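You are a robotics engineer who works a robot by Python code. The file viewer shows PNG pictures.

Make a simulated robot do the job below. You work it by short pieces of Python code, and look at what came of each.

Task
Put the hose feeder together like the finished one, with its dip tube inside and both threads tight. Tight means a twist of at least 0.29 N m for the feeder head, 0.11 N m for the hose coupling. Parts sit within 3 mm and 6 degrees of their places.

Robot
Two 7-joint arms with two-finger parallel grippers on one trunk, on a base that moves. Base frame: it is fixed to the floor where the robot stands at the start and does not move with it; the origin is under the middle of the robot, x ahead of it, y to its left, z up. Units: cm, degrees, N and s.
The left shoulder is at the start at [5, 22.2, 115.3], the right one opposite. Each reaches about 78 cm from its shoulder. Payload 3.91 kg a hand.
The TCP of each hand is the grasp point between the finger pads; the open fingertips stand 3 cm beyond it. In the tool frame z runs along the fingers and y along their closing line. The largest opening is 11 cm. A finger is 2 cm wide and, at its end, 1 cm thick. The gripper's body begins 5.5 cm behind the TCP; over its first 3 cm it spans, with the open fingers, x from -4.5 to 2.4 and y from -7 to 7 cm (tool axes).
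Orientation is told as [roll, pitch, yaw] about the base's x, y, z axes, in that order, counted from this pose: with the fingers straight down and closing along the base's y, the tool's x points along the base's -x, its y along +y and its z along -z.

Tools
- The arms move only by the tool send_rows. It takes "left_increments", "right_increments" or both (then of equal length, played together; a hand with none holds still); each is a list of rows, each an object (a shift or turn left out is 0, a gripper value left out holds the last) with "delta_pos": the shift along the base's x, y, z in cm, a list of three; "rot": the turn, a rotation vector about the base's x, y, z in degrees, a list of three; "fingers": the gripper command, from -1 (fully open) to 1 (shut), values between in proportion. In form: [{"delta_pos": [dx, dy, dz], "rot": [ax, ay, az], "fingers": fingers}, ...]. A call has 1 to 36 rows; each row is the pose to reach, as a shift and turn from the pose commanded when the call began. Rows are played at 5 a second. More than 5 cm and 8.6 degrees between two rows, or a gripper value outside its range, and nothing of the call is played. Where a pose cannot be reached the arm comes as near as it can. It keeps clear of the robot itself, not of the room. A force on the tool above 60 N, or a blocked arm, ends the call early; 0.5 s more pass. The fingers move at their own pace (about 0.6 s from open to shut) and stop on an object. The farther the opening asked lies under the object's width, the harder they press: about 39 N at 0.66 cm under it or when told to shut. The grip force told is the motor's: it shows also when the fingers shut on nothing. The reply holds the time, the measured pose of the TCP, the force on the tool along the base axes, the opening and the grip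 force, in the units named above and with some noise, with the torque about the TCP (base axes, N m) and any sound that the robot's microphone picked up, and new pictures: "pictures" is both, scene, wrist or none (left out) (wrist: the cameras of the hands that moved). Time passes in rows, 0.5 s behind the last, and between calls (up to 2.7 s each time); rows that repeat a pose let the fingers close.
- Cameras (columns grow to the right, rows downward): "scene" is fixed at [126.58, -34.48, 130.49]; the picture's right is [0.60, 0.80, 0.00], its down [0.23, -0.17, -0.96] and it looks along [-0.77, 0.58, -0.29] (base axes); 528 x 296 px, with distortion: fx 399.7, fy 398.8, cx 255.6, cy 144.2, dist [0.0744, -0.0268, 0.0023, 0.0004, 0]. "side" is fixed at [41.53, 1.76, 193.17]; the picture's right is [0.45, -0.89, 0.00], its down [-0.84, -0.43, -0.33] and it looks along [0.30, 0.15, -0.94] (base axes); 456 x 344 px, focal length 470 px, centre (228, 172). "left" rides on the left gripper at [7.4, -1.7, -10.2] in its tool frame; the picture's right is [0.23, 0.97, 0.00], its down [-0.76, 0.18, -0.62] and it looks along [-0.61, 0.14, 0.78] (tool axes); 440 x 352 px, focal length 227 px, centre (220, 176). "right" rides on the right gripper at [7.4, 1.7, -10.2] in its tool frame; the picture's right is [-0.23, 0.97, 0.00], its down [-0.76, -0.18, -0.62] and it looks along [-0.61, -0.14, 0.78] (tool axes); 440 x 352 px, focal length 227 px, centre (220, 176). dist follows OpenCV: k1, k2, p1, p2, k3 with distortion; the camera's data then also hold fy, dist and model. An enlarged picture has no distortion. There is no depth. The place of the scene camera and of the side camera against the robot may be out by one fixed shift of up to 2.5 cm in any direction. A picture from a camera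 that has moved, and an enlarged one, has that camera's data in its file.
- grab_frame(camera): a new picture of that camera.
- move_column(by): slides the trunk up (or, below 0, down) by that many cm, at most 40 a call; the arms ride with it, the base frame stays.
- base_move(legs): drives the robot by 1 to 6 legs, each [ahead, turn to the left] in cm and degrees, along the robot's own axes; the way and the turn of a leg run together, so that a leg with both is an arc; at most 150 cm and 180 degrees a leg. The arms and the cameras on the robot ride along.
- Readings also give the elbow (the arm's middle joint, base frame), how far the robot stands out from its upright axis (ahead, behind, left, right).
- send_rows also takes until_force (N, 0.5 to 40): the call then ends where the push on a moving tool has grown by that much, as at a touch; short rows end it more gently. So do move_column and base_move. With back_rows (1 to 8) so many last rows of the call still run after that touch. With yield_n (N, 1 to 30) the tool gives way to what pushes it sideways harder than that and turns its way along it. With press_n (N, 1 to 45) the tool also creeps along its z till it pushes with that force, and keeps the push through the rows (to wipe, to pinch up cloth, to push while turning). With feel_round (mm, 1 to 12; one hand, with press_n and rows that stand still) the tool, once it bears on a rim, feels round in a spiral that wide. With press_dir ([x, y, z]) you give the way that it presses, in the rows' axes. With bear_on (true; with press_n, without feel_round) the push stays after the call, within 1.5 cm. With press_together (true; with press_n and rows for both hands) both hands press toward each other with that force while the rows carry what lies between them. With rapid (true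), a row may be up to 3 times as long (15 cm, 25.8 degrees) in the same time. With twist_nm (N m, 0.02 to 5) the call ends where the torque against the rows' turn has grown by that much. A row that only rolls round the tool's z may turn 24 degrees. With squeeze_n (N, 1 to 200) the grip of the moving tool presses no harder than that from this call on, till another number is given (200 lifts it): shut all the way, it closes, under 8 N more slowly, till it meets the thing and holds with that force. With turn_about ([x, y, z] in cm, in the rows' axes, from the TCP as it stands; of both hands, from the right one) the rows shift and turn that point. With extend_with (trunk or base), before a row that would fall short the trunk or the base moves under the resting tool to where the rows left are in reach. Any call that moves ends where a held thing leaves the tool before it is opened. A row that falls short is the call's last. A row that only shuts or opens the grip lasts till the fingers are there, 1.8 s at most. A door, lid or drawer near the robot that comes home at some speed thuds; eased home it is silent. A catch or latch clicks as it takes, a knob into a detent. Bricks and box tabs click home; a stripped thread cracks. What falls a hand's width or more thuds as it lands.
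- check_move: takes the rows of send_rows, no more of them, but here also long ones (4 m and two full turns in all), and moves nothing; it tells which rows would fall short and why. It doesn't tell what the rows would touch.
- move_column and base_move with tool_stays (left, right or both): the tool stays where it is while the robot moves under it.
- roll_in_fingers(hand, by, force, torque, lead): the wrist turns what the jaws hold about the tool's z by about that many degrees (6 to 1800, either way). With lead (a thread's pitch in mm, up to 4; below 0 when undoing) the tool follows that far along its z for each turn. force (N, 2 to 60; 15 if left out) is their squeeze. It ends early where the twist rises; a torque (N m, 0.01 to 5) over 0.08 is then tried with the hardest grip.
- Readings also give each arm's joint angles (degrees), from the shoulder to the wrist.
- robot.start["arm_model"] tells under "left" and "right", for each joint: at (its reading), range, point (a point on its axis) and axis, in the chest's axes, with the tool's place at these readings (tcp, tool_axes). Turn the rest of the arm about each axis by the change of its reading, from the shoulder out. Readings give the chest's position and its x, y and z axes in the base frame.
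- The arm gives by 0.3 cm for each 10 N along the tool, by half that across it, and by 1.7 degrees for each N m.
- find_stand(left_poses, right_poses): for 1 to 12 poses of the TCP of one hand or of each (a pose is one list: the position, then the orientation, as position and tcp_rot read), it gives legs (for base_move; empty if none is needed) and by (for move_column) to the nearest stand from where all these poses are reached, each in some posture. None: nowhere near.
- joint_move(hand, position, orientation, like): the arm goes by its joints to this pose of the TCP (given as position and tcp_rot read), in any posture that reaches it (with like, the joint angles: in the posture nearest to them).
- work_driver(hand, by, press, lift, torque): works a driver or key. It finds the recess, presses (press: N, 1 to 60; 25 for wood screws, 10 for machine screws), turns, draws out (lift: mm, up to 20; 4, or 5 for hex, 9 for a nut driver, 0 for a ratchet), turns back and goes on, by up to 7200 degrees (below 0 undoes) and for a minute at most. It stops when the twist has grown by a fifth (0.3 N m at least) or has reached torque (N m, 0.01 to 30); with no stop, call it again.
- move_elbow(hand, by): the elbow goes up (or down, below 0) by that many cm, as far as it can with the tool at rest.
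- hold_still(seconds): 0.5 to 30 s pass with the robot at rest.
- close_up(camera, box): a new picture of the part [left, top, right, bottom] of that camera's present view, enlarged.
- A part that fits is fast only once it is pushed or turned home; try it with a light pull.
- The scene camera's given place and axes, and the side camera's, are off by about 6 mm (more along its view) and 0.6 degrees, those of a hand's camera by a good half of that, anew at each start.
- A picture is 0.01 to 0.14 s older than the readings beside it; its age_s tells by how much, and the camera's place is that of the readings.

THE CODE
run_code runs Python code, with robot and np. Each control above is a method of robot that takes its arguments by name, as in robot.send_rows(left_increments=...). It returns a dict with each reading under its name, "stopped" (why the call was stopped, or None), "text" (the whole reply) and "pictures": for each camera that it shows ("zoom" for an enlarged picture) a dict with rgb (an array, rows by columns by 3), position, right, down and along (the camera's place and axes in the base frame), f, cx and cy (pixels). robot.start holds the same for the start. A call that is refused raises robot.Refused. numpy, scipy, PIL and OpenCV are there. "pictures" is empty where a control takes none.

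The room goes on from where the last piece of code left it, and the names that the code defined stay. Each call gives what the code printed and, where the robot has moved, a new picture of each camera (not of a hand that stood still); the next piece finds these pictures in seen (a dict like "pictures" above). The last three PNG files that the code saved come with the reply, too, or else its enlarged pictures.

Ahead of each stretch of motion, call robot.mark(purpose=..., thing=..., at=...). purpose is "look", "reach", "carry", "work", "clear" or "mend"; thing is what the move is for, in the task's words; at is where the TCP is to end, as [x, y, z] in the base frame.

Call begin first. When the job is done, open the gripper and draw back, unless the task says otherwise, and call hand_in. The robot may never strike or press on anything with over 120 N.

Request:
begin()

```text
The code runs in /workdir/runs/start0.
time_s: 0.0
left_position: [33.22, 22.88, 124.78]
left_tcp_rot: [0.0, 0.1, 0.2]
left_force: [-0.4, 0.8, -0.6]
left_torque: [-0.01, -0.03, -0.03]
left_grip_width: 10.99
left_gripper_force: 0.0
left_joint angles: [-18.2, 135.0, 54.4, 101.5, 138.5, -102.8, 46.4]
left_elbow: [13.1, 42.01, 136.04]
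right_position: [46.84, -9.69, 115.98]
right_tcp_rot: [0.2, -0.2, 0.1]
right_force: [0.1, 0.1, 0.2]
right_torque: [0.0, -0.01, -0.01]
right_grip_width: 10.99
right_gripper_force: 0.1
right_joint angles: [108.0, 22.6, -78.7, 78.5, -76.5, 110.6, -120.0]
right_elbow: [31.6, -31.84, 124.27]
trunk travel left (down, up): [-39.5, 8.8]
robot x, y, heading: [-0.08, -0.05, 0.3]
stands out: [51.5, 29.3, 49.5, 38.6]
chest position: [0.03, -0.02, 115.36]
chest axes: [[1.0, 0.0, 0.0], [0.0, 1.0, 0.0], [0.0, 0.0, 1.0]]
at 0 s; pictures: scene, right, left, side
```

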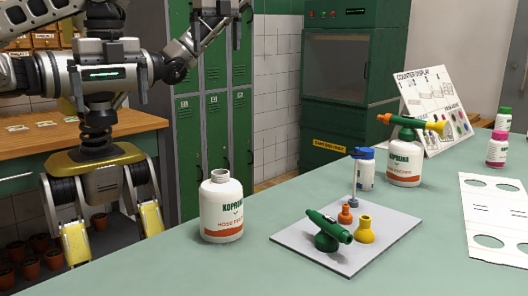

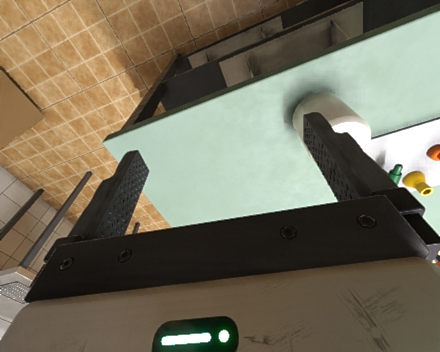

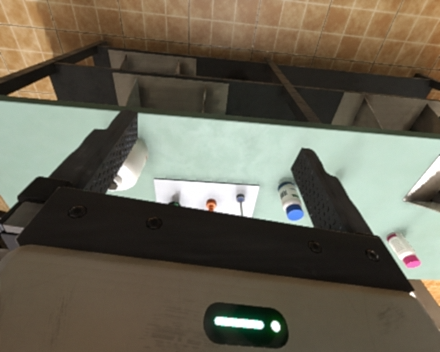

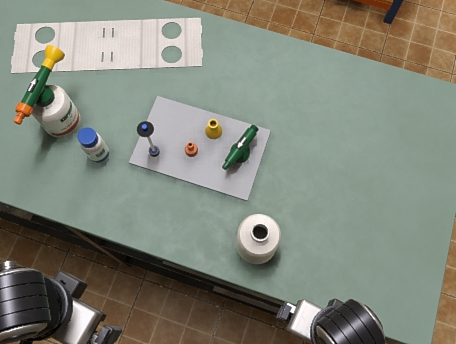

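```python
from PIL import Image
import json
print(robot.start.keys())
print(robot.start['arm_model'])
for k,v in robot.start['pictures'].items():
    print(k,{a:b for a,b in v.items() if a!='rgb'})
def cu(cam,box,name):
    r=robot.close_up(camera=cam,box=box)
    p=r['pictures']['zoom']
    Image.fromarray(p['rgb']).save(name)
    print(name,p['rgb'].shape,{a:b for a,b in p.items() if a!='rgb'})
    return p
z1=cu('scene',[280,150,420,270],'a.png')
z2=cu('scene',[360,100,460,195],'b.png')
z3=cu('side',[120,90,280,210],'c.png')
```

```text
dict_keys(['stopped', 'text', 'time_s', 'left_position', 'left_tcp_rot', 'left_force', 'left_torque', 'left_grip_width', 'left_gripper_force', 'left_joint angles', 'left_elbow', 'right_position', 'right_tcp_rot', 'right_force', 'right_torque', 'right_grip_width', 'right_gripper_force', 'right_joint angles', 'right_elbow', 'trunk travel left (down, up)', 'robot x, y, heading', 'stands out', 'chest position', 'chest axes', 'pictures', 'arm_model'])
{'left': {'at': [-18.24, 135.0, 54.39, 101.5, 138.54, -102.81, 46.35], 'range': [[-66.0, 170.0], [-23.0, 147.0], [-147.0, 147.0], [2.0, 144.0], [-164.0, 164.0], [-115.0, 115.0], [-172.0, 172.0]], 'point': [[5.0, 15.78, 0.0], [5.0, 22.22, 0.0], [6.98, 28.54, 6.0], [13.05, 42.12, 20.71], [19.99, 36.78, 24.23], [33.19, 22.99, 28.59], [33.19, 22.99, 23.09]], 'axis': [[0.0, -1.0, 0.0], [0.9498, 0.0, -0.3129], [-0.2213, -0.7071, -0.6716], [0.6433, 0.4117, -0.6454], [-0.6741, 0.7044, -0.2226], [-0.7225, -0.6914, -0.0001], [-0.0006, 0.0005, 1.0]], 'slides': [False, False, False, False, False, False, False], 'tcp': [33.2, 22.98, 9.59], 'tool_axes': [[-1.0, -0.0017, -0.0006], [-0.0017, 1.0, -0.0005], [0.0006, -0.0005, -1.0]]}, 'right': {'at': [107.98, 22.62, -78.74, 78.48, -76.49, 110.6, -119.97], 'range':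 [[-66.0, 170.0], [-23.0, 147.0], [-147.0, 147.0], [2.0, 144.0], [-164.0, 164.0], [-115.0, 115.0], [-172.0, 172.0]], 'point': [[5.0, -15.78, 0.0], [5.0, -22.22, 0.0], [12.84, -25.66, 2.54], [31.73, -31.86, 9.09], [37.64, -25.51, 12.78], [46.8, -9.64, 19.69], [46.8, -9.63, 14.19]], 'axis': [[0.0, -1.0, 0.0], [0.3087, 0.0, -0.9512], [0.878, -0.3847, 0.285], [-0.3742, -0.1803, 0.9096], [0.4678, 0.8103, 0.3531], [-0.866, 0.5001, -0.0003], [0.0009, 0.001, -1.0]], 'slides': [False, False, False, False, False, False, False], 'tcp': [46.82, -9.62, 0.69], 'tool_axes': [[-1.0, 0.0007, -0.0009], [0.0007, 1.0, 0.001], [0.0009, 0.001, -1.0]]}}
scene {'position': array([126.58, -34.48, 130.49]), 'right': array([0.6011, 0.7992, 0.    ]), 'down': array([ 0.23  , -0.173 , -0.9577]), 'along': array([-0.7654,  0.5756, -0.2878]), 'f': 399.7, 'cx': 255.6, 'cy': 144.2, 'fy': 398.8, 'dist': array([ 0.0744, -0.0268,  0.0023,  0.0004,  0.    ]), 'model': 'radial', 'age_s': 0.123}
right {'position': array([ 39.4 ,  -8.06, 126.01]), 'right': array([0.2269, 0.9739, 0.0012]), 'down': array([ 0.7611, -0.178 ,  0.6236]), 'along': array([ 0.6076, -0.1405, -0.7817]), 'f': 226.9, 'cx': 220.0, 'cy': 176.0, 'age_s': 0.114}
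left {'position': array([ 25.65,  21.24, 134.98]), 'right': array([-0.2292,  0.9734, -0.0027]), 'down': array([0.7603, 0.1808, 0.6239]), 'along': array([ 0.6077,  0.1408, -0.7816]), 'f': 226.9, 'cx': 220.0, 'cy': 176.0, 'age_s': 0.116}
side {'position': array([ 41.53,   1.76, 193.17]), 'right': array([ 0.4541, -0.891 ,  0.    ]), 'down': array([-0.8405, -0.4283, -0.3319]), 'along': array([ 0.2957,  0.1507, -0.9433]), 'f': 469.6, 'cx': 228.0, 'cy': 172.0, 'age_s': 0.118}
a.png (296, 528, 3) {'position': array([126.58, -34.48, 130.49]), 'right': array([0.6011, 0.7992, 0.    ]), 'down': array([ 0.23  , -0.173 , -0.9577]), 'along': array([-0.7654,  0.5756, -0.2878]), 'f': 992.3, 'cx': 32.3, 'cy': -13.9, 'age_s': 0.123}
b.png (296, 528, 3) {'position': array([126.58, -34.48, 130.49]), 'right': array([0.6011, 0.7992, 0.    ]), 'down': array([ 0.23  , -0.173 , -0.9577]), 'along': array([-0.7654,  0.5756, -0.2878]), 'f': 1250.9, 'cx': -212.7, 'cy': 138.1, 'age_s': 0.123}
c.png (344, 456, 3) {'position': array([ 41.53,   1.76, 193.17]), 'right': array([ 0.4541, -0.891 ,  0.    ]), 'down': array([-0.8405, -0.4283, -0.3319]), 'along': array([ 0.2957,  0.1507, -0.9433]), 'f': 1338.3, 'cx': 307.8, 'cy': 234.7, 'age_s': 0.118}
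at 0 s; pictures: a.png, b.png, c.png
```

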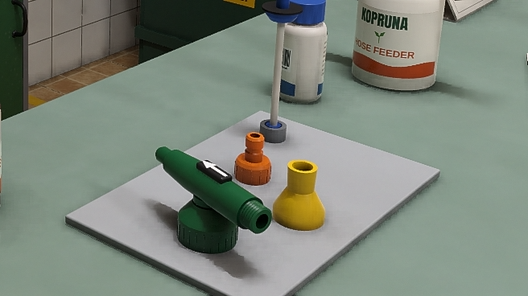

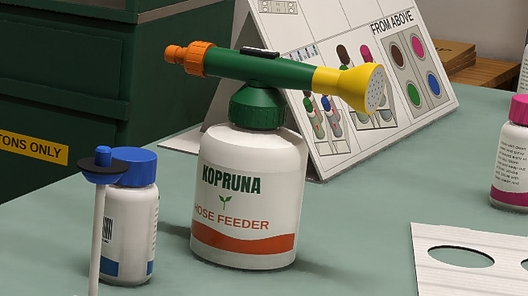

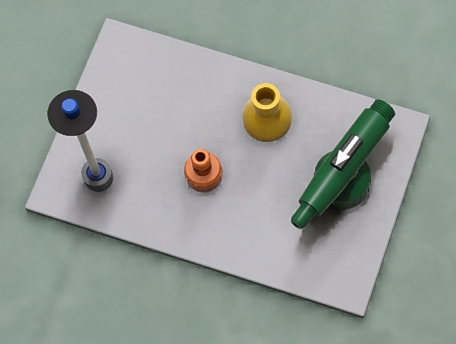

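```python
z4=cu('scene',[295,200,383,256],'a.png')
z5=cu('scene',[320,140,400,215],'b.png')
z6=cu('scene',[370,105,455,150],'c.png')
```

```text
a.png (296, 528, 3) {'position': array([126.58, -34.48, 130.49]), 'right': array([0.6011, 0.7992, 0.    ]), 'down': array([ 0.23  , -0.173 , -0.9577]), 'along': array([-0.7654,  0.5756, -0.2878]), 'f': 2123.6, 'cx': -175.2, 'cy': -294.1, 'age_s': 0.123}
b.png (296, 528, 3) {'position': array([126.58, -34.48, 130.49]), 'right': array([0.6011, 0.7992, 0.    ]), 'down': array([ 0.23  , -0.173 , -0.9577]), 'along': array([-0.7654,  0.5756, -0.2878]), 'f': 1582.1, 'cx': -146.0, 'cy': 16.8, 'age_s': 0.123}
c.png (296, 528, 3) {'position': array([126.58, -34.48, 130.49]), 'right': array([0.6011, 0.7992, 0.    ]), 'down': array([ 0.23  , -0.173 , -0.9577]), 'along': array([-0.7654,  0.5756, -0.2878]), 'f': 2558.9, 'cx': -727.6, 'cy': 255.1, 'age_s': 0.123}
at 0 s; pictures: a.png, b.png, c.png
```

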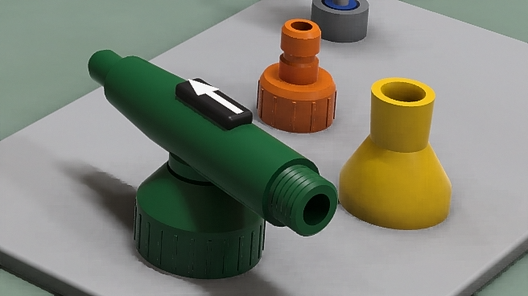

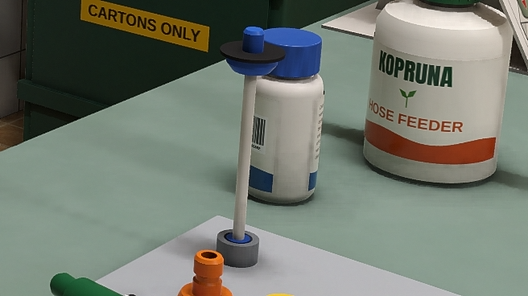

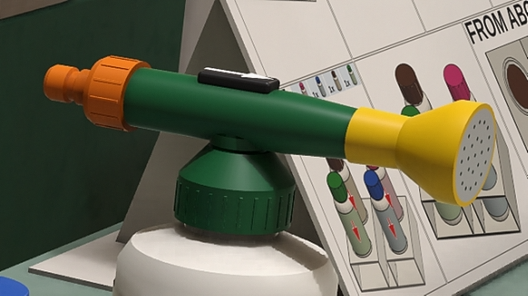

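```python
z7=cu('scene',[170,160,270,250],'a.png')
z8=cu('side',[220,205,300,270],'b.png')
z9=cu('side',[0,35,110,145],'c.png')
```

```text
a.png (296, 528, 3) {'position': array([126.58, -34.48, 130.49]), 'right': array([0.6011, 0.7992, 0.    ]), 'down': array([ 0.23  , -0.173 , -0.9577]), 'along': array([-0.7654,  0.5756, -0.2878]), 'f': 1320.9, 'cx': 381.2, 'cy': -52.0, 'age_s': 0.123}
b.png (344, 456, 3) {'position': array([ 41.53,   1.76, 193.17]), 'right': array([ 0.4541, -0.891 ,  0.    ]), 'down': array([-0.8405, -0.4283, -0.3319]), 'along': array([ 0.2957,  0.1507, -0.9433]), 'f': 2485.1, 'cx': 58.6, 'cy': -174.6, 'age_s': 0.118}
c.png (344, 456, 3) {'position': array([ 41.53,   1.76, 193.17]), 'right': array([ 0.4541, -0.891 ,  0.    ]), 'down': array([-0.8405, -0.4283, -0.3319]), 'along': array([ 0.2957,  0.1507, -0.9433]), 'f': 1468.5, 'cx': 713.0, 'cy': 428.4, 'age_s': 0.118}
at 0 s; pictures: a.png, b.png, c.png
```

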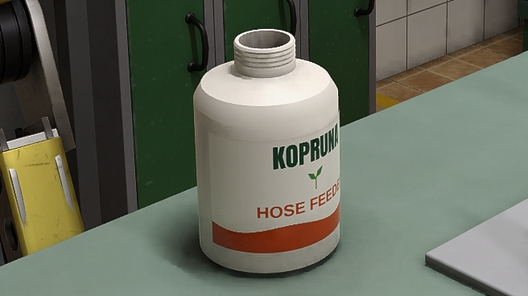

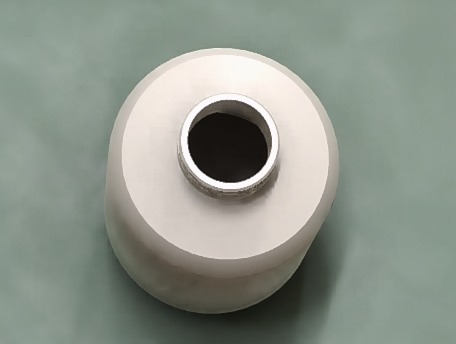

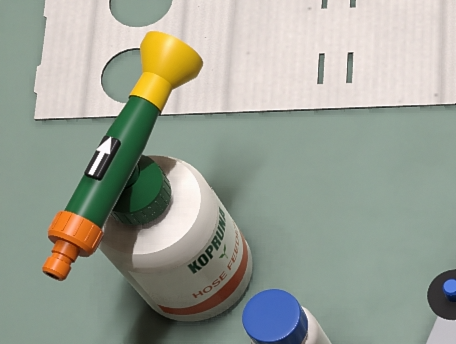

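```python
z10=cu('side',[202,118,278,175],'a.png')
z11=cu('side',[165,108,241,165],'b.png')
z12=cu('side',[110,110,186,167],'c.png')
```

```text
a.png (344, 456, 3) {'position': array([ 41.53,   1.76, 193.17]), 'right': array([ 0.4541, -0.891 ,  0.    ]), 'down': array([-0.8405, -0.4283, -0.3319]), 'along': array([ 0.2957,  0.1507, -0.9433]), 'f': 2817.5, 'cx': 156.0, 'cy': 325.0, 'age_s': 0.118}
b.png (344, 456, 3) {'position': array([ 41.53,   1.76, 193.17]), 'right': array([ 0.4541, -0.891 ,  0.    ]), 'down': array([-0.8405, -0.4283, -0.3319]), 'along': array([ 0.2957,  0.1507, -0.9433]), 'f': 2817.5, 'cx': 378.0, 'cy': 385.0, 'age_s': 0.118}
c.png (344, 456, 3) {'position': array([ 41.53,   1.76, 193.17]), 'right': array([ 0.4541, -0.891 ,  0.    ]), 'down': array([-0.8405, -0.4283, -0.3319]), 'along': array([ 0.2957,  0.1507, -0.9433]), 'f': 2817.5, 'cx': 708.0, 'cy': 373.0, 'age_s': 0.118}
at 0 s; pictures: a.png, b.png, c.png
```

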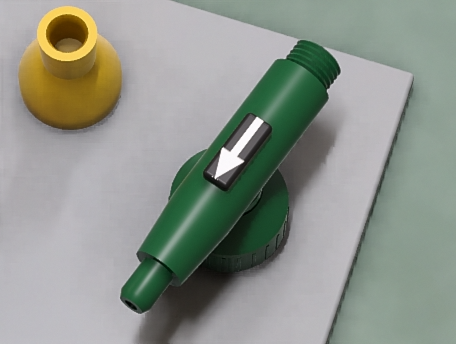

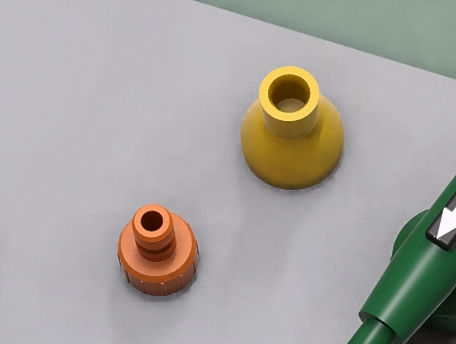

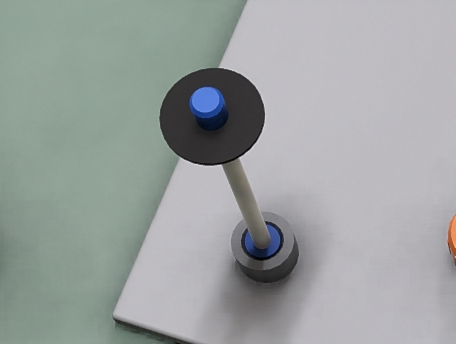

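```python
np.set_printoptions(precision=2,suppress=True)
def ray(p,u,v):
    d=np.array(p['along'])+np.array(p['right'])*(u-p['cx'])/p['f']+np.array(p['down'])*(v-p['cy'])/p.get('fy',p['f'])
    return np.array(p['position'],float),d/np.linalg.norm(d)
def tri(*rs):
    A=np.zeros((3,3));b=np.zeros(3)
    for o,d in rs:
        M=np.eye(3)-np.outer(d,d);A+=M;b+=M@o
    x=np.linalg.solve(A,b)
    return x,[ (np.eye(3)-np.outer(d,d))@(o-x) for o,d in rs]
def proj(p,x):
    d=np.array(x,float)-p['position']
    z=d@p['along']
    return np.stack([p['cx']+p['f']*(d@p['right'])/z,p['cy']+p['f']*(d@p['down'])/z],-1)
def atz(p,u,v,z):
    o,d=ray(p,u,v);return o+d*(z-o[2])/d[2]
pts={
'neck':[(z7,264.5,40),(z8,229.5,141)],
'rose_top':[(z4,403,91),(z11,289.5,93.5)],
'coup_top':[(z4,301.5,26),(z11,152,220)],
'thread_end':[(z4,317,209),(z10,320,56)],
'tube_top':[(z5,253.5,30.5),(z12,205.5,100.5)],
'stand_top':[(z5,238,238),(z12,262,240)],
'arrow_tip':[(z4,188,80),(z10,216,179)],
'tray_c1':[(z1,66,216),(z3,364,316)],
'tray_c2':[(z1,261,111),(z3,25,208)],
'tray_c3':[(z1,440,171),(z3,107,18)],
}
for k,v in pts.items():
    x,e=tri(*[ray(*a) for a in v]);print(k,x,e[0]-e[1])
```

```text
neck [ 61.96   5.09 101.95] [0.1  0.18 0.03]
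rose_top [81.9  26.22 93.68] [0.07 0.08 0.05]
coup_top [74.99 28.58 93.07] [0.05 0.06 0.03]
thread_end [85.55 17.08 93.56] [0.08 0.1  0.05]
tube_top [ 70.7   36.36 103.44] [0.04 0.04 0.03]
stand_top [70.74 36.34 90.4 ] [0.03 0.04 0.02]
arrow_tip [78.5  18.11 95.21] [0.09 0.12 0.06]
tray_c1 [70.13 11.3  88.91] [0.12 0.19 0.05]
tray_c2 [65.7  40.53 88.91] [0.12 0.14 0.08]
tray_c3 [84.17 43.23 88.91] [0.02 0.02 0.02]
at 0 s; pictures: none, as the robot has not moved
```

```python
l1=cu('left',[140,140,275,230],'a.png')
r1=cu('right',[350,120,440,210],'b.png')
s0=cu('side',[228,230,400,344],'c.png')
```

```text
a.png (352, 440, 3) {'position': array([ 25.65,  21.24, 134.98]), 'right': array([-0.23,  0.97, -0.  ]), 'down': array([0.76, 0.18, 0.62]), 'along': array([ 0.61,  0.14, -0.78]), 'f': 739.4, 'cx': 260.7, 'cy': 146.7, 'age_s': 0.116}
b.png (352, 440, 3) {'position': array([ 39.4 ,  -8.06, 126.01]), 'right': array([0.23, 0.97, 0.  ]), 'down': array([ 0.76, -0.18,  0.62]), 'along': array([ 0.61, -0.14, -0.78]), 'f': 887.3, 'cx': -420.4, 'cy': 219.0, 'age_s': 0.114}
c.png (344, 456, 3) {'position': array([ 41.53,   1.76, 193.17]), 'right': array([ 0.45, -0.89,  0.  ]), 'down': array([-0.84, -0.43, -0.33]), 'along': array([ 0.3 ,  0.15, -0.94]), 'f': 1244.9, 'cx': 0.0, 'cy': -112.0, 'age_s': 0.118}
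at 0 s; pictures: a.png, b.png, c.png
```

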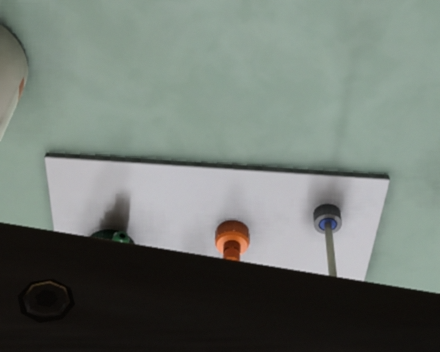

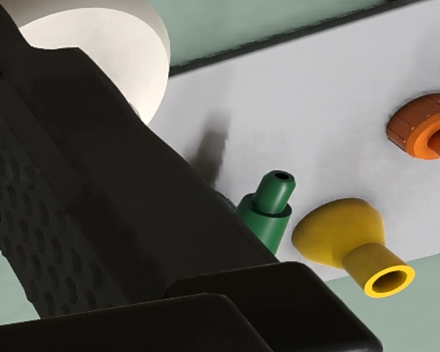

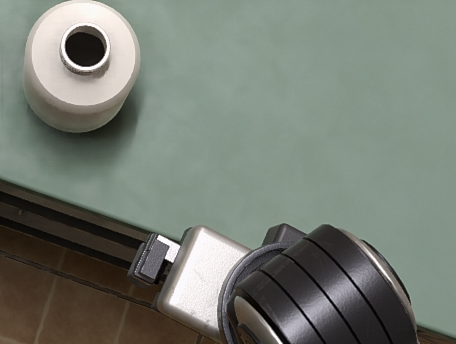

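```python
P={k:tri(*[ray(*a) for a in v])[0] for k,v in pts.items()}
sp=atz(z10,131.5,305,93.56);print('spigot end',sp, proj(z4,sp))
obs=[(P['tray_c1'],ray(l1,45.5,156)),(P['tray_c2'],ray(l1,389,179.5)),(P['stand_top'],ray(l1,328,223)),(P['rose_top'],ray(r1,389.5,281)),(sp,ray(r1,281.5,176)),(sp,ray(l1,121.5,238))]
A=np.zeros((3,3));b=np.zeros(3)
for x,(o,d) in obs:
    M=np.eye(3)-np.outer(d,d);A+=M;b+=M@(o-x);print(M@(o-x))
s=np.linalg.solve(A,b);print('shift',s,np.linalg.eigvalsh(A))
for x,(o,d) in obs:
    M=np.eye(3)-np.outer(d,d);print(M@(o-x-s))
```

```text
spigot end [73.05 18.86 93.56] [94.36 62.7 ]
[-1.97  1.23 -1.97]
[-2.17  0.72 -1.43]
[-2.17  0.9  -1.7 ]
[-1.92  0.14 -2.13]
[-1.97  0.04 -1.79]
[-1.67  1.15 -1.8 ]
shift [-0.9   1.15 -2.95] [0.41 5.61 5.98]
[-0.13 -0.12 -0.09]
[-0.07  0.2   0.03]
[-0.1   0.19 -0.02]
[ 0.03 -0.11 -0.07]
[ 0.06 -0.14 -0.06]
[ 0.21 -0.02  0.22]
at 0 s; pictures: none, as the robot has not moved
```

```python
S=robot.start['pictures']['side']
for uv in [(0,202),(200,269),(420,343),(456,92),(440,340),(185,0)]:
    print(uv,atz(S,*uv,88.3))
print('blue bottle',tri(ray(z2,127,155),ray(z9,272,315)))
print('finished rose',tri(ray(z6,272,77),ray(z9,111,138)))
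q=cu('scene',[0,0,264,296],'a.png')
q=cu('scene',[0,140,220,296],'b.png')
q=cu('left',[0,0,440,180],'c.png')
```

```text
(0, 202) [43.87 62.21 88.3 ]
(200, 269) [51.38 13.72 88.3 ]
(420, 343) [ 58.81 -34.66  88.3 ]
(456, 92) [119.51 -22.95  88.3 ]
(440, 340) [ 61.28 -38.21  88.3 ]
(185, 0) [113.25  51.42  88.3 ]
blue bottle (array([64.37, 47.81, 99.28]), [array([-0.09, -0.09, -0.07]), array([0.09, 0.09, 0.07])])
finished rose (array([ 68.65,  60.77, 107.03]), [array([0.04, 0.04, 0.04]), array([-0.04, -0.04, -0.04])])
a.png (296, 528, 3) {'position': array([126.58, -34.48, 130.49]), 'right': array([0.6, 0.8, 0. ]), 'down': array([ 0.23, -0.17, -0.96]), 'along': array([-0.77,  0.58, -0.29]), 'f': 402.9, 'cx': 271.8, 'cy': 144.6, 'age_s': 0.123}
b.png (296, 528, 3) {'position': array([126.58, -34.48, 130.49]), 'right': array([0.6, 0.8, 0. ]), 'down': array([ 0.23, -0.17, -0.96]), 'along': array([-0.77,  0.58, -0.29]), 'f': 765.8, 'cx': 516.6, 'cy': 8.4, 'age_s': 0.123}
c.png (352, 440, 3) {'position': array([ 25.65,  21.24, 134.98]), 'right': array([-0.23,  0.97, -0.  ]), 'down': array([0.76, 0.18, 0.62]), 'along': array([ 0.61,  0.14, -0.78]), 'f': 226.9, 'cx': 220.0, 'cy': 176.0, 'age_s': 0.116}
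at 0 s; pictures: a.png, b.png, c.png
```

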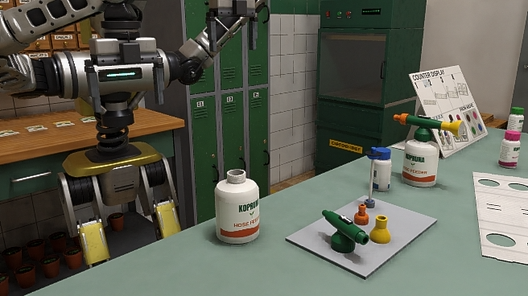

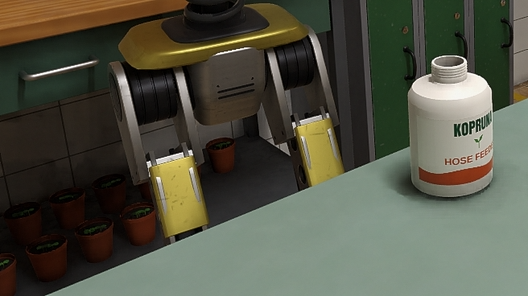

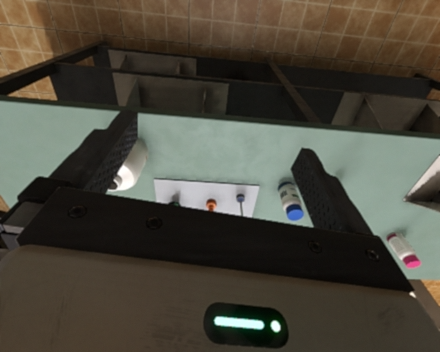

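```python
def fs(**k):
    try:
        r=robot.find_stand(**k);print(r['text']);return r
    except robot.Refused as e: print('refused',e)
fs(left_poses=[[70,37.5,100,0,0,0],[74,29.7,89,0,0,0],[61,6.2,114,0,0,0]],right_poses=[[79,19,91,0,0,0],[61,6.2,104,0,0,0]])
for x in [85,90,95,100,105,110]:
    print(x);fs(left_poses=[[x,27,92,0,0,0]])
```

```text
legs: None
by: None
85
legs: [[0.0, 45.0], [21.21, 0.0], [0.0, -105.0]]
by: 0.0
90
legs: [[0.0, 45.0], [21.21, 0.0], [0.0, -105.0]]
by: 0.0
95
legs: None
by: None
100
legs: None
by: None
105
legs: None
by: None
110
legs: None
by: None
at 0 s; pictures: scene, side
```

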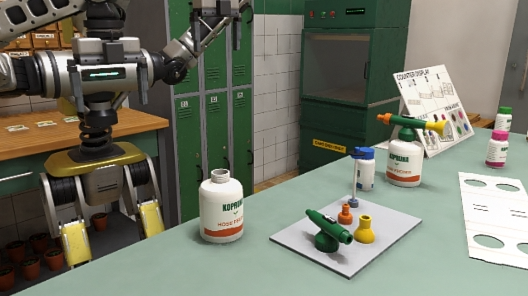

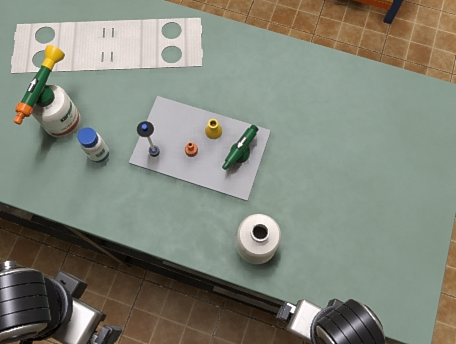

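```python
from scipy.spatial.transform import Rotation as Rot
from scipy.optimize import least_squares
import time
AM=robot.start['arm_model']
R0=np.array([[-1,0,0],[0,1,0],[0,0,-1.]])
def rpy2R(r): return Rot.from_euler('xyz',r,degrees=True).as_matrix()@R0
def R2rpy(R): return Rot.from_matrix(R@R0.T).as_euler('xyz',degrees=True)
def rv(v): return Rot.from_rotvec(np.radians(v)).as_matrix()
def rod(a,t):
    K=np.array([[0,-a[2],a[1]],[a[2],0,-a[0]],[-a[1],a[0],0]]);return np.eye(3)+np.sin(t)*K+(1-np.cos(t))*K@K
MM={h:dict(at=np.array(AM[h]['at']),pt=np.array(AM[h]['point']),ax=np.array([np.array(a)/np.linalg.norm(a) for a in AM[h]['axis']]),tcp=np.array(AM[h]['tcp']),R=np.array(AM[h]['tool_axes']).T,rng=np.array(AM[h]['range'])) for h in AM}
def fk(h,q):
    m=MM[h];R=np.eye(3);t=np.zeros(3);ps=[];axs=[]
    for i in range(7):
        ps.append(R@m['pt'][i]+t);axs.append(R@m['ax'][i])
        Ri=rod(m['ax'][i],np.radians(q[i]-m['at'][i]))
        t=t+R@(m['pt'][i]-Ri@m['pt'][i]);R=R@Ri
    return R@m['tcp']+t,R@m['R'],np.array(ps),np.array(axs)
for h in MM:
    p=MM[h]['pt'];print(h,np.linalg.norm(p[3]-p[1]),np.linalg.norm(p[5]-p[3]),np.linalg.norm(MM[h]['tcp']-p[5]))
    print(fk(h,[0,0,0,0,0,0,0])[:3])
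def stand_of(r):
    if r['legs'] is None: return None
    x=y=h=0
    for a,t in r['legs']:
        if a==0: h+=t
        else:
            x+=a*np.cos(np.radians(h+t/2));y+=a*np.sin(np.radians(h+t/2));h+=t
    return round(x,1),round(y,1),h,r['by']
t0=time.time()
for x in [60,64,68,70,72,74,76,78,80]:
    r=robot.find_stand(left_poses=[[x-3,35,92,0,0,0]],right_poses=[[x+3,-5,92,0,0,0]]);print(x,stand_of(r),time.time()-t0)
```

```text
left 29.82811760738515 28.873359693669176 19.000005263157167
(array([  5.  ,  22.22, -77.57]), array([[-1., -0.,  0.],
       [-0.,  1.,  0.],
       [-0.,  0., -1.]]), array([[  5.  ,  15.78,   0.  ],
       [  5.  ,  22.22,   0.  ],
       [  5.  ,  22.22,  -8.94],
       [  7.  ,  22.22, -29.76],
       [  5.  ,  22.22, -38.98],
       [  5.  ,  22.23, -58.57],
       [  5.  ,  22.23, -64.07]]))
right 29.833715826225873 28.86508790909877 19.000021052619918
(array([  5.02, -22.25, -77.56]), array([[-1.,  0.,  0.],
       [ 0.,  1., -0.],
       [-0., -0., -1.]]), array([[  5.  , -15.78,   0.  ],
       [  5.  , -22.22,   0.  ],
       [  5.  , -22.23,  -8.93],
       [  7.  , -22.23, -29.77],
       [  5.01, -22.23, -38.98],
       [  5.01, -22.24, -58.56],
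       [  5.01, -22.24, -64.06]]))
60 (np.float64(15.0), np.float64(0.0), 0.0, 0.0) 0.471036434173584
64 (np.float64(15.0), np.float64(15.0), 0.0, 0.0) 0.9699969291687012
68 (np.float64(15.0), np.float64(15.0), 0.0, 0.0) 1.3757765293121338
70 (np.float64(15.0), np.float64(15.0), 0.0, 0.0) 1.764495611190796
72 (np.float64(15.0), np.float64(15.0), 0.0, 0.0) 2.1759815216064453
74 None 2.577784538269043
76 None 2.9398839473724365
78 None 3.3183634281158447
80 None 3.9379544258117676
at 0 s; pictures: scene, side
```

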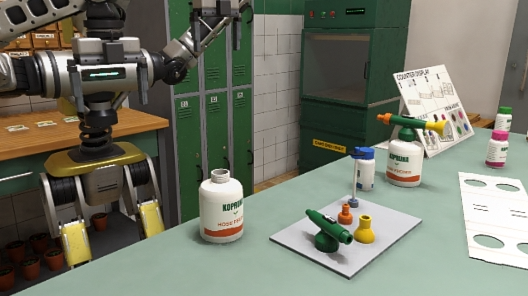

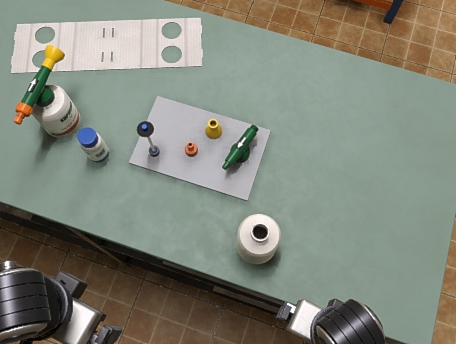

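```python
for y in [30,45,60,75,90]:
    r=robot.find_stand(left_poses=[[72,y+20,100,0,0,0]],right_poses=[[72,y-20,100,0,0,0]]);print('x15',y,stand_of(r))
for y in [0,-15,-30,-45]:
    r=robot.find_stand(left_poses=[[86,y+20,100,0,0,0]],right_poses=[[86,y-20,100,0,0,0]]);print('x30',y,stand_of(r))
L0=robot.start['pictures']['left'];Rr0=robot.start['pictures']['right']
for uv in [(0,100),(220,118),(440,137)]: print('edge',atz(L0,*uv,85.7))
for uv in [(103,140),(300,66),(440,16)]: print('edge',atz(Rr0,*uv,85.7))
for z in [0,10,20,30]:
    print(z,atz(L0,103,42,z),atz(L0,270,58,z),atz(L0,200,57,z),atz(Rr0,181,55,z))
```

```text
x15 30 (np.float64(15.0), np.float64(30.0), 0.0, 0.0)
x15 45 (np.float64(15.0), np.float64(30.0), 0.0, 0.0)
x15 60 None
x15 75 None
x15 90 None
x30 0 None
x30 -15 None
x30 -30 (np.float64(60.0), np.float64(-67.5), 0.0, 0.0)
x30 -45 (np.float64(37.5), np.float64(-60.0), 0.0, 0.0)
edge [ 54.34 -21.83  85.7 ]
edge [47.3  26.19 85.7 ]
edge [39.73 79.48 85.7 ]
edge [ 56.32 -36.17  85.7 ]
edge [51.25  2.7  85.7 ]
edge [49.01 22.64 85.7 ]
0 [ 58.19 -33.74   0.  ] [45.38 53.11  0.  ] [53.55 16.39  0.  ] [ 57.8  -32.14   0.  ]
10 [ 55.78 -29.67  10.  ] [43.92 50.75 10.  ] [51.48 16.75 10.  ] [ 56.34 -30.23  10.  ]
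20 [ 53.37 -25.6   20.  ] [42.46 48.39 20.  ] [49.42 17.11 20.  ] [ 54.88 -28.32  20.  ]
30 [ 50.95 -21.52  30.  ] [41.   46.03 30.  ] [47.35 17.47 30.  ] [ 53.42 -26.41  30.  ]
at 0 s; pictures: scene, side
```

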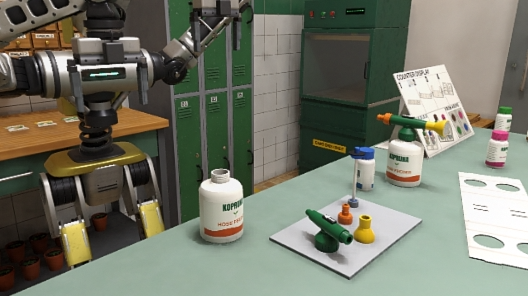

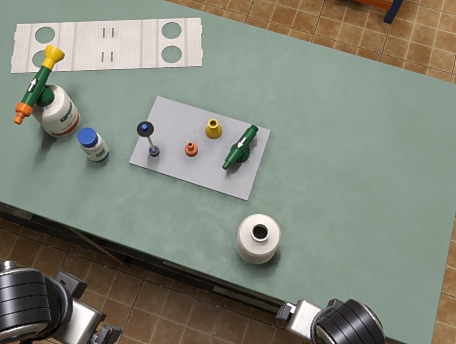

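```python
def pin(x,y,h):
    out={}
    for hand,sg in (('left',1),('right',-1)):
        ps=[]
        for a in (-15,35,85):
            aa=sg*a
            loc=np.array([5+73.5*np.cos(np.radians(aa)),sg*22.2+73.5*np.sin(np.radians(aa)),115.3])
            w=rv([0,0,h])@loc+[x,y,0]
            R=rv([0,0,h+aa])@rv([0,-80,0])@R0
            ps.append([float(v) for v in list(w)+list(R2rpy(R))])
        out[hand+'_poses']=ps
    return stand_of(robot.find_stand(**out))
def edged(x,y): return (49.2-(y-15)*0.144-x)*0.99
for (x,y,h) in [(0,0,0),(7.5,7.5,0),(15,15,15),(15,30,0),(15,37.5,0),(15,45,0),(15,52.5,0),(15,37.5,15),(15,45,15),(22.5,-15,0),(22.5,-7.5,0),(22.5,0,0),(22.5,7.5,0),(22.5,15,0),(22.5,0,15),(22.5,7.5,15),(15,30,30),(15,37.5,30),(15,22.5,30),(15,22.5,45),(15,30,45)]:
    print((x,y,h),round(edged(x,y),1),pin(x,y,h))
r=robot.check_move(right_increments=[{'delta_pos':[d,-12.5,-19]} for d in (10,12,13,14,14.5,15,15.5,16,17)])
print(r['text']);print(r.keys())
```

```text
(0, 0, 0) 50.8 (np.float64(15.0), np.float64(0.0), 0.0, 0.0)
(7.5, 7.5, 0) 42.4 (np.float64(15.0), np.float64(7.5), 0.0, 0.0)
(15, 15, 15) 33.9 (np.float64(15.0), np.float64(15.0), 15.0, 0.0)
(15, 30, 0) 31.7 (np.float64(15.0), np.float64(30.0), 0.0, 0.0)
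(15, 37.5, 0) 30.7 None
(15, 45, 0) 29.6 None
(15, 52.5, 0) 28.5 None
(15, 37.5, 15) 30.7 None
(15, 45, 15) 29.6 None
(22.5, -15, 0) 30.7 (np.float64(22.5), np.float64(-15.0), 0.0, 0.0)
(22.5, -7.5, 0) 29.6 None
(22.5, 0, 0) 28.6 None
(22.5, 7.5, 0) 27.5 None
(22.5, 15, 0) 26.4 None
(22.5, 0, 15) 28.6 None
(22.5, 7.5, 15) 27.5 None
(15, 30, 30) 31.7 (np.float64(15.0), np.float64(30.0), 30.0, 0.0)
(15, 37.5, 30) 30.7 None
(15, 22.5, 30) 32.8 (np.float64(15.0), np.float64(22.5), 29.999999999999996, 0.0)
(15, 22.5, 45) 32.8 None
(15, 30, 45) 31.7 None
every row is in reach
dict_keys(['stopped', 'text', 'every row is in reach', 'pictures'])
at 0 s; pictures: scene, side
```

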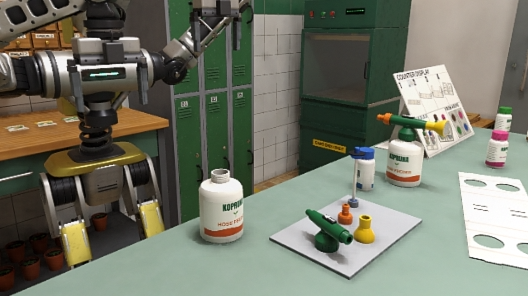

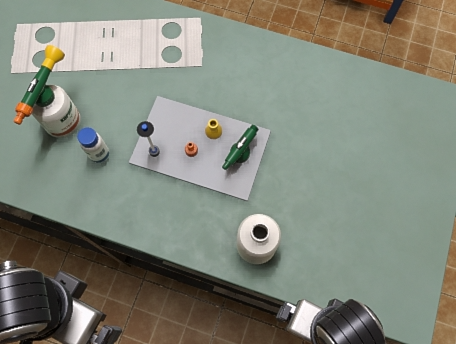

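```python
r=robot.check_move(right_increments=[{'delta_pos':[d,-12.5,-19]} for d in (10,15,17,17.5,18,19,20,22,25,30)])
print(r['text']);print(r.keys())
r=robot.check_move(left_increments=[{'delta_pos':[d,0,-30]} for d in (20,25,28,29,30,31,32,35,40)])
print(r['text']);print(r.keys())
q=cu('scene',[50,0,190,115],'a.png')
q=cu('scene',[160,0,280,70],'b.png')
q=cu('side',[0,245,135,344],'c.png')
```

```text
right hand would fall short: row 4, 5, 6, 7, 8, 9, 10 (row 4: joint 7 at its end (1 is at the shoulder); short by 0.6 cm and 0.0 degrees; no clear posture reaches the last pose from here; it does with the base 20.0 cm ahead and 0.0 to the left; with extend_with the robot looks for a place from which the rows are in reach)
dict_keys(['stopped', 'text', 'right hand would fall short', 'pictures'])
left hand would fall short: row 1, 2, 3, 4, 5, 6, 7, 8, 9 (row 1: joint 1, 2 at its end (1 is at the shoulder); short by 1.3 cm and 0.0 degrees; no clear posture reaches the last pose from here; it does with the base 20.0 cm ahead and 0.0 to the left; with extend_with the robot looks for a place from which the rows are in reach)
dict_keys(['stopped', 'text', 'left hand would fall short', 'pictures'])
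a.png (296, 528, 3) {'position': array([126.58, -34.48, 130.49]), 'right': array([0.6, 0.8, 0. ]), 'down': array([ 0.23, -0.17, -0.96]), 'along': array([-0.77,  0.58, -0.29]), 'f': 1035.1, 'cx': 609.9, 'cy': 371.3, 'age_s': 0.123}
b.png (296, 528, 3) {'position': array([126.58, -34.48, 130.49]), 'right': array([0.6, 0.8, 0. ]), 'down': array([ 0.23, -0.17, -0.96]), 'along': array([-0.77,  0.58, -0.29]), 'f': 1701.8, 'cx': 414.4, 'cy': 611.2, 'age_s': 0.123}
c.png (344, 456, 3) {'position': array([ 41.53,   1.76, 193.17]), 'right': array([ 0.45, -0.89,  0.  ]), 'down': array([-0.84, -0.43, -0.33]), 'along': array([ 0.3 ,  0.15, -0.94]), 'f': 1586.1, 'cx': 770.1, 'cy': -237.0, 'age_s': 0.118}
at 0 s; pictures: scene, side, a.png, b.png, c.png
```

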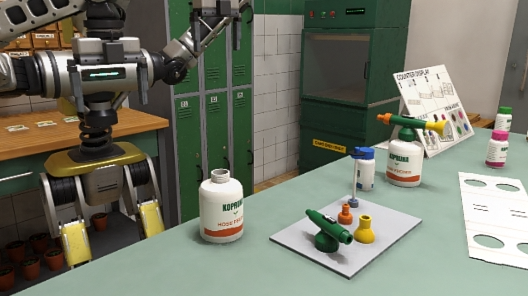

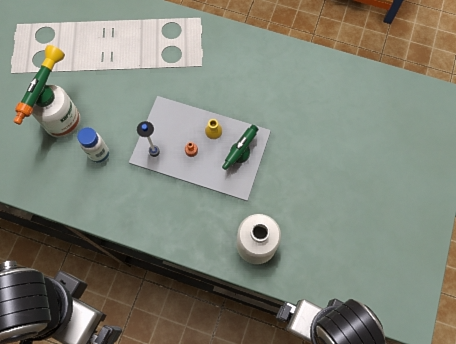

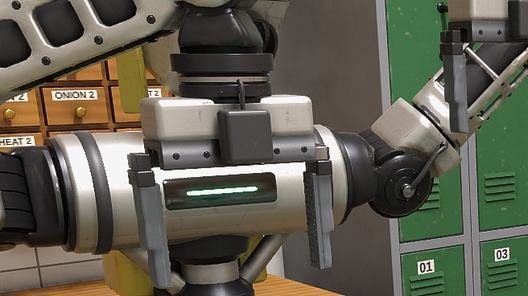

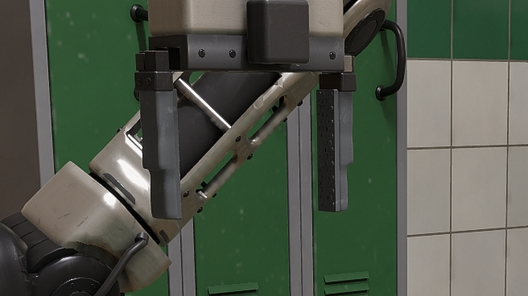

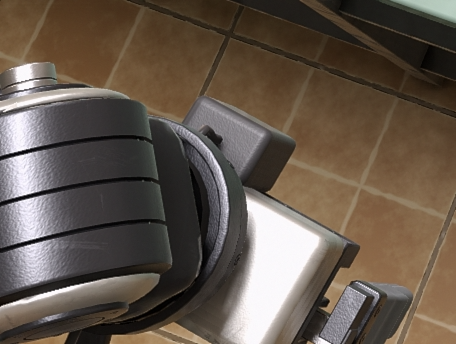

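```python
import cv2
def shot(cam,box):
    return robot.close_up(camera=cam,box=[float(b) for b in box])['pictures']['zoom']
def grid(ps,name,cols=2,sc=1.0,ticks=True):
    ims=[]
    for p in ps:
        im=(p['rgb'] if isinstance(p,dict) else p).copy()
        if sc!=1: im=cv2.resize(im,None,fx=sc,fy=sc,interpolation=cv2.INTER_CUBIC)
        ims.append(im)
    H=max(i.shape[0] for i in ims);W=max(i.shape[1] for i in ims)
    rows=(len(ims)+cols-1)//cols
    out=np.zeros((rows*H,cols*W,3),np.uint8)
    for k,im in enumerate(ims):
        out[(k//cols)*H:(k//cols)*H+im.shape[0],(k%cols)*W:(k%cols)*W+im.shape[1]]=im
    Image.fromarray(out).save(name)
def gam(p,g=0.6):
    im=p['rgb'] if isinstance(p,dict) else p
    return (255*(im/255.)**g).astype(np.uint8)
fl1=shot('left',[70,100,180,188]);fl2=shot('left',[260,135,370,223])
fr1=shot('right',[70,135,180,223]);fr2=shot('right',[260,100,370,188])
grid([gam(fl1),gam(fl2),gam(fr1),gam(fr2)],'a.png')
fs1=shot('scene',[62,58,150,107]);fs2=shot('scene',[178,8,266,57])
grid([gam(fs1),gam(fs2)],'b.png',cols=1)
fd1=shot('side',[262,286,338,343]);fd2=shot('side',[52,287,128,344])
grid([gam(fd1),gam(fd2)],'c.png')
```

```text
at 0 s; pictures: a.png, b.png, c.png
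```

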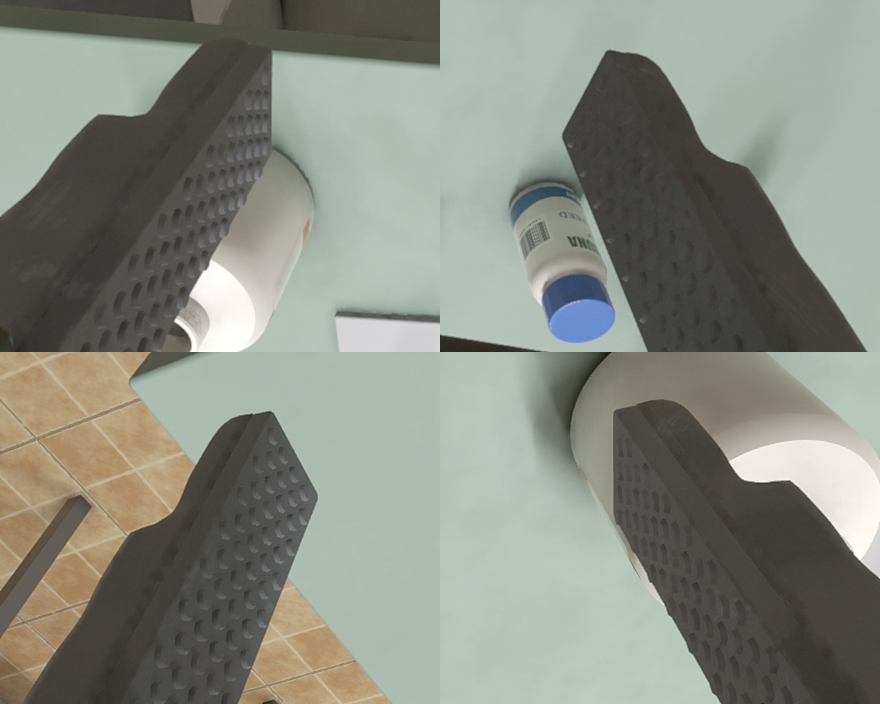

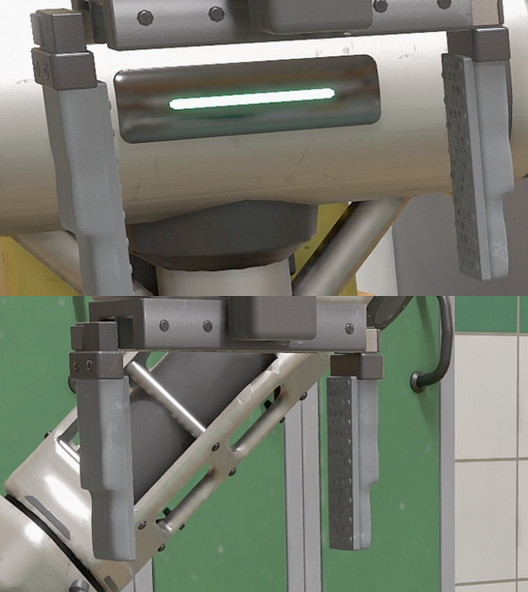

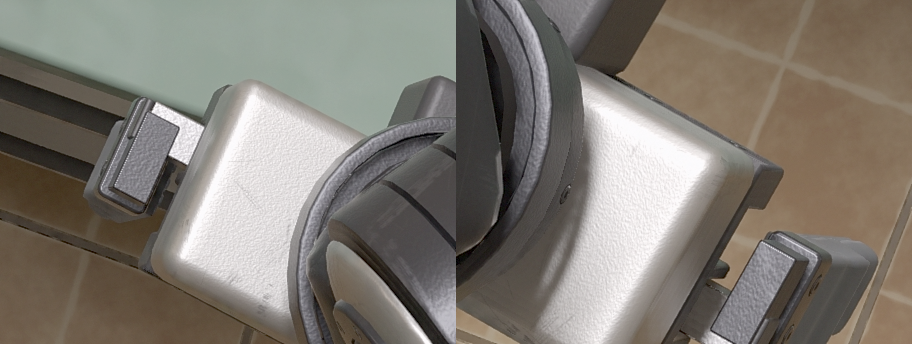

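```python
st=robot.start
def pose(r,h): return np.array(r[h+'_position'],float),rpy2R(r[h+'_tcp_rot'])
def Rc(p): return np.stack([p['right'],p['down'],p['along']],1)
CAMT={}
for h,p in (('left',L0),('right',Rr0)):
    t,R=pose(st,h);CAMT[h]=(R.T@(p['position']-t),R.T@Rc(p))
    with np.printoptions(precision=4): print(h,CAMT[h])
OBS=[] # cam,pic,u,v,name or xyz,sigma(cm)
for k,v in pts.items():
    OBS.append(('scene',*v[0],k,0.05));OBS.append(('side',*v[1],k,0.05))
OBS+=[('side',z10,131.5,305,'spig',0.05),('right',r1,281.5,176,'spig',0.1),('left',l1,121.5,238,'spig',0.15),
('left',l1,45.5,156,'tray_c1',0.12),('left',l1,389,179.5,'tray_c2',0.12),('left',l1,328,223,'stand_top',0.12),('right',r1,389.5,281,'rose_top',0.1),
('left',fl2,142,320,'bluecap',0.15),('scene',z2,127,155,'bluecap',0.15),('side',z9,272,315,'bluecap',0.15)]
def tp(h,x,r=None):
    t,R=pose(r or st,h);return t+R@np.array(x,float)
FO=[('left',fl1,271.5,49,tp('left',[1,-5.5,3]),0.08),('left',fl1,271,149,tp('left',[-1,-5.5,3]),0.08),('left',fl2,168,50,tp('left',[1,5.5,3]),0.08),('left',fl2,122,136,tp('left',[-1,5.5,3]),0.08),
('right',fr1,272,59,tp('right',[1,-5.5,3]),0.08),('right',fr1,318,145,tp('right',[-1,-5.5,3]),0.08),('right',fr2,174,57,tp('right',[1,5.5,3]),0.08),('right',fr2,175,159,tp('right',[-1,5.5,3]),0.08),
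('scene',fs1,478,280,tp('right',[-1,5.5,3]),0.12),('scene',fs1,458,274,tp('right',[1,5.5,3]),0.12),('scene',fs2,352,255,tp('left',[-1,5.5,3]),0.12),('scene',fs2,329,252,tp('left',[1,5.5,3]),0.12),('scene',fs2,135,263,tp('left',[-1,-5.5,3]),0.12)]
for c,p,u,v,x,s_ in FO: print(c,(u,v),proj(p,x))
OBS+=FO
CN=['scene','side','left','right']
def corr(p,c,cal):
    d=cal[c];R=Rc(p);R2=R@rv(d[3:])
    q=dict(p);q['position']=p['position']+R@d[:3]+(cal['s'] if c in('scene','side') else 0)
    q['right'],q['down'],q['along']=R2.T;return q
def ba(verbose=True):
    global CAL,PT
    names=sorted({o[4] for o in OBS if isinstance(o[4],str)})
    x0=np.concatenate([np.zeros(27)]+[tri(*[ray(o[1],o[2],o[3]) for o in OBS if isinstance(o[4],str) and o[4]==n])[0] for n in names])
    def un(x): 
        cal={c:x[3+6*i:9+6*i] for i,c in enumerate(CN)};cal['s']=x[:3]
        return cal,{n:x[27+3*i:30+3*i] for i,n in enumerate(names)}
    def f(x):
        cal,pt=un(x);r=[]
        for c,p,u,v,n,s_ in OBS:
            q=corr(p,c,cal);X=pt[n] if isinstance(n,str) else n
            r+=list((proj(q,X)-[u,v])*((X-q['position'])@q['along'])/q['f']/s_)
        r+=list(cal['s']/1.4)
        for c in CN:
            k=1 if c in('scene','side') else 0.55
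            r+=list(cal[c]/(k*np.array([.35,.35,.6,.35,.35,.35])))
        return np.array(r)
    s=least_squares(f,x0);CAL,PT=un(s.x)
    sd=np.sqrt(np.diag(np.linalg.inv(s.jac.T@s.jac)));sc,sp_=un(sd)
    if verbose:
        print('cost',s.cost,len(s.fun),'max',np.abs(s.fun).max())
        for k in CAL: print(k,CAL[k],sc[k])
        for k in PT: print(k,PT[k],sp_[k])
    return s
s=ba()
```

```text
left (array([  7.5935,  -1.6136, -10.1868]), array([[ 0.2258, -0.7598, -0.6096],
       [ 0.9742,  0.1781,  0.1387],
       [ 0.0031, -0.6252,  0.7805]]))
right (array([  7.4021,   1.6781, -10.0501]), array([[-0.2286, -0.763 , -0.6046],
       [ 0.9735, -0.1772, -0.1443],
       [ 0.003 , -0.6216,  0.7833]]))
left (271.5, 49) [255.12  45.24]
left (271, 149) [255.83 158.27]
left (168, 50) [165.19  47.29]
left (122, 136) [116.38 139.39]
right (272, 59) [270.97  46.72]
right (318, 145) [320.72 140.15]
right (174, 57) [190.04  42.37]
right (175, 159) [189.47 157.7 ]
scene (478, 280) [482.68 326.36]
scene (458, 274) [460.4  316.89]
scene (352, 255) [348.83 295.67]
scene (329, 252) [324.2  292.83]
scene (135, 263) [136.57 308.04]
cost 13.569355502964669 113 max 1.638204056054751
scene [-0.06  0.06 -0.14 -0.08  0.02  0.2 ] [0.3  0.31 0.46 0.17 0.19 0.13]
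side [-0.14  0.04  0.16 -0.1  -0.21 -0.02] [0.32 0.3  0.4  0.19 0.23 0.18]
left [-0.13  0.07 -0.23  0.07 -0.09 -0.08] [0.06 0.06 0.1  0.13 0.14 0.16]
right [ 0.08 -0.09 -0.34 -0.05  0.15  0.16] [0.06 0.06 0.1  0.17 0.13 0.15]
s [-1.12  0.48 -1.74] [0.47 0.39 0.39]
arrow_tip [77.05 18.97 92.97] [0.18 0.12 0.15]
bluecap [62.88 48.88 97.04] [0.16 0.2  0.19]
coup_top [73.54 29.5  90.79] [0.16 0.14 0.16]
neck [60.48  5.84 99.89] [0.18 0.1  0.11]
rose_top [80.48 27.15 91.38] [0.18 0.14 0.16]
spig [71.61 19.75 91.42] [0.18 0.12 0.21]
stand_top [69.28 37.31 88.08] [0.15 0.15 0.17]
thread_end [84.13 17.97 91.26] [0.2  0.13 0.17]
tray_c1 [68.63 12.12 86.65] [0.17 0.11 0.15]
tray_c2 [64.22 41.5  86.6 ] [0.14 0.17 0.17]
tray_c3 [82.78 44.29 86.5 ] [0.18 0.2  0.2 ]
tube_top [ 69.28  37.29 101.25] [0.15 0.15 0.14]
at 0 s; pictures: none, as the robot has not moved
```

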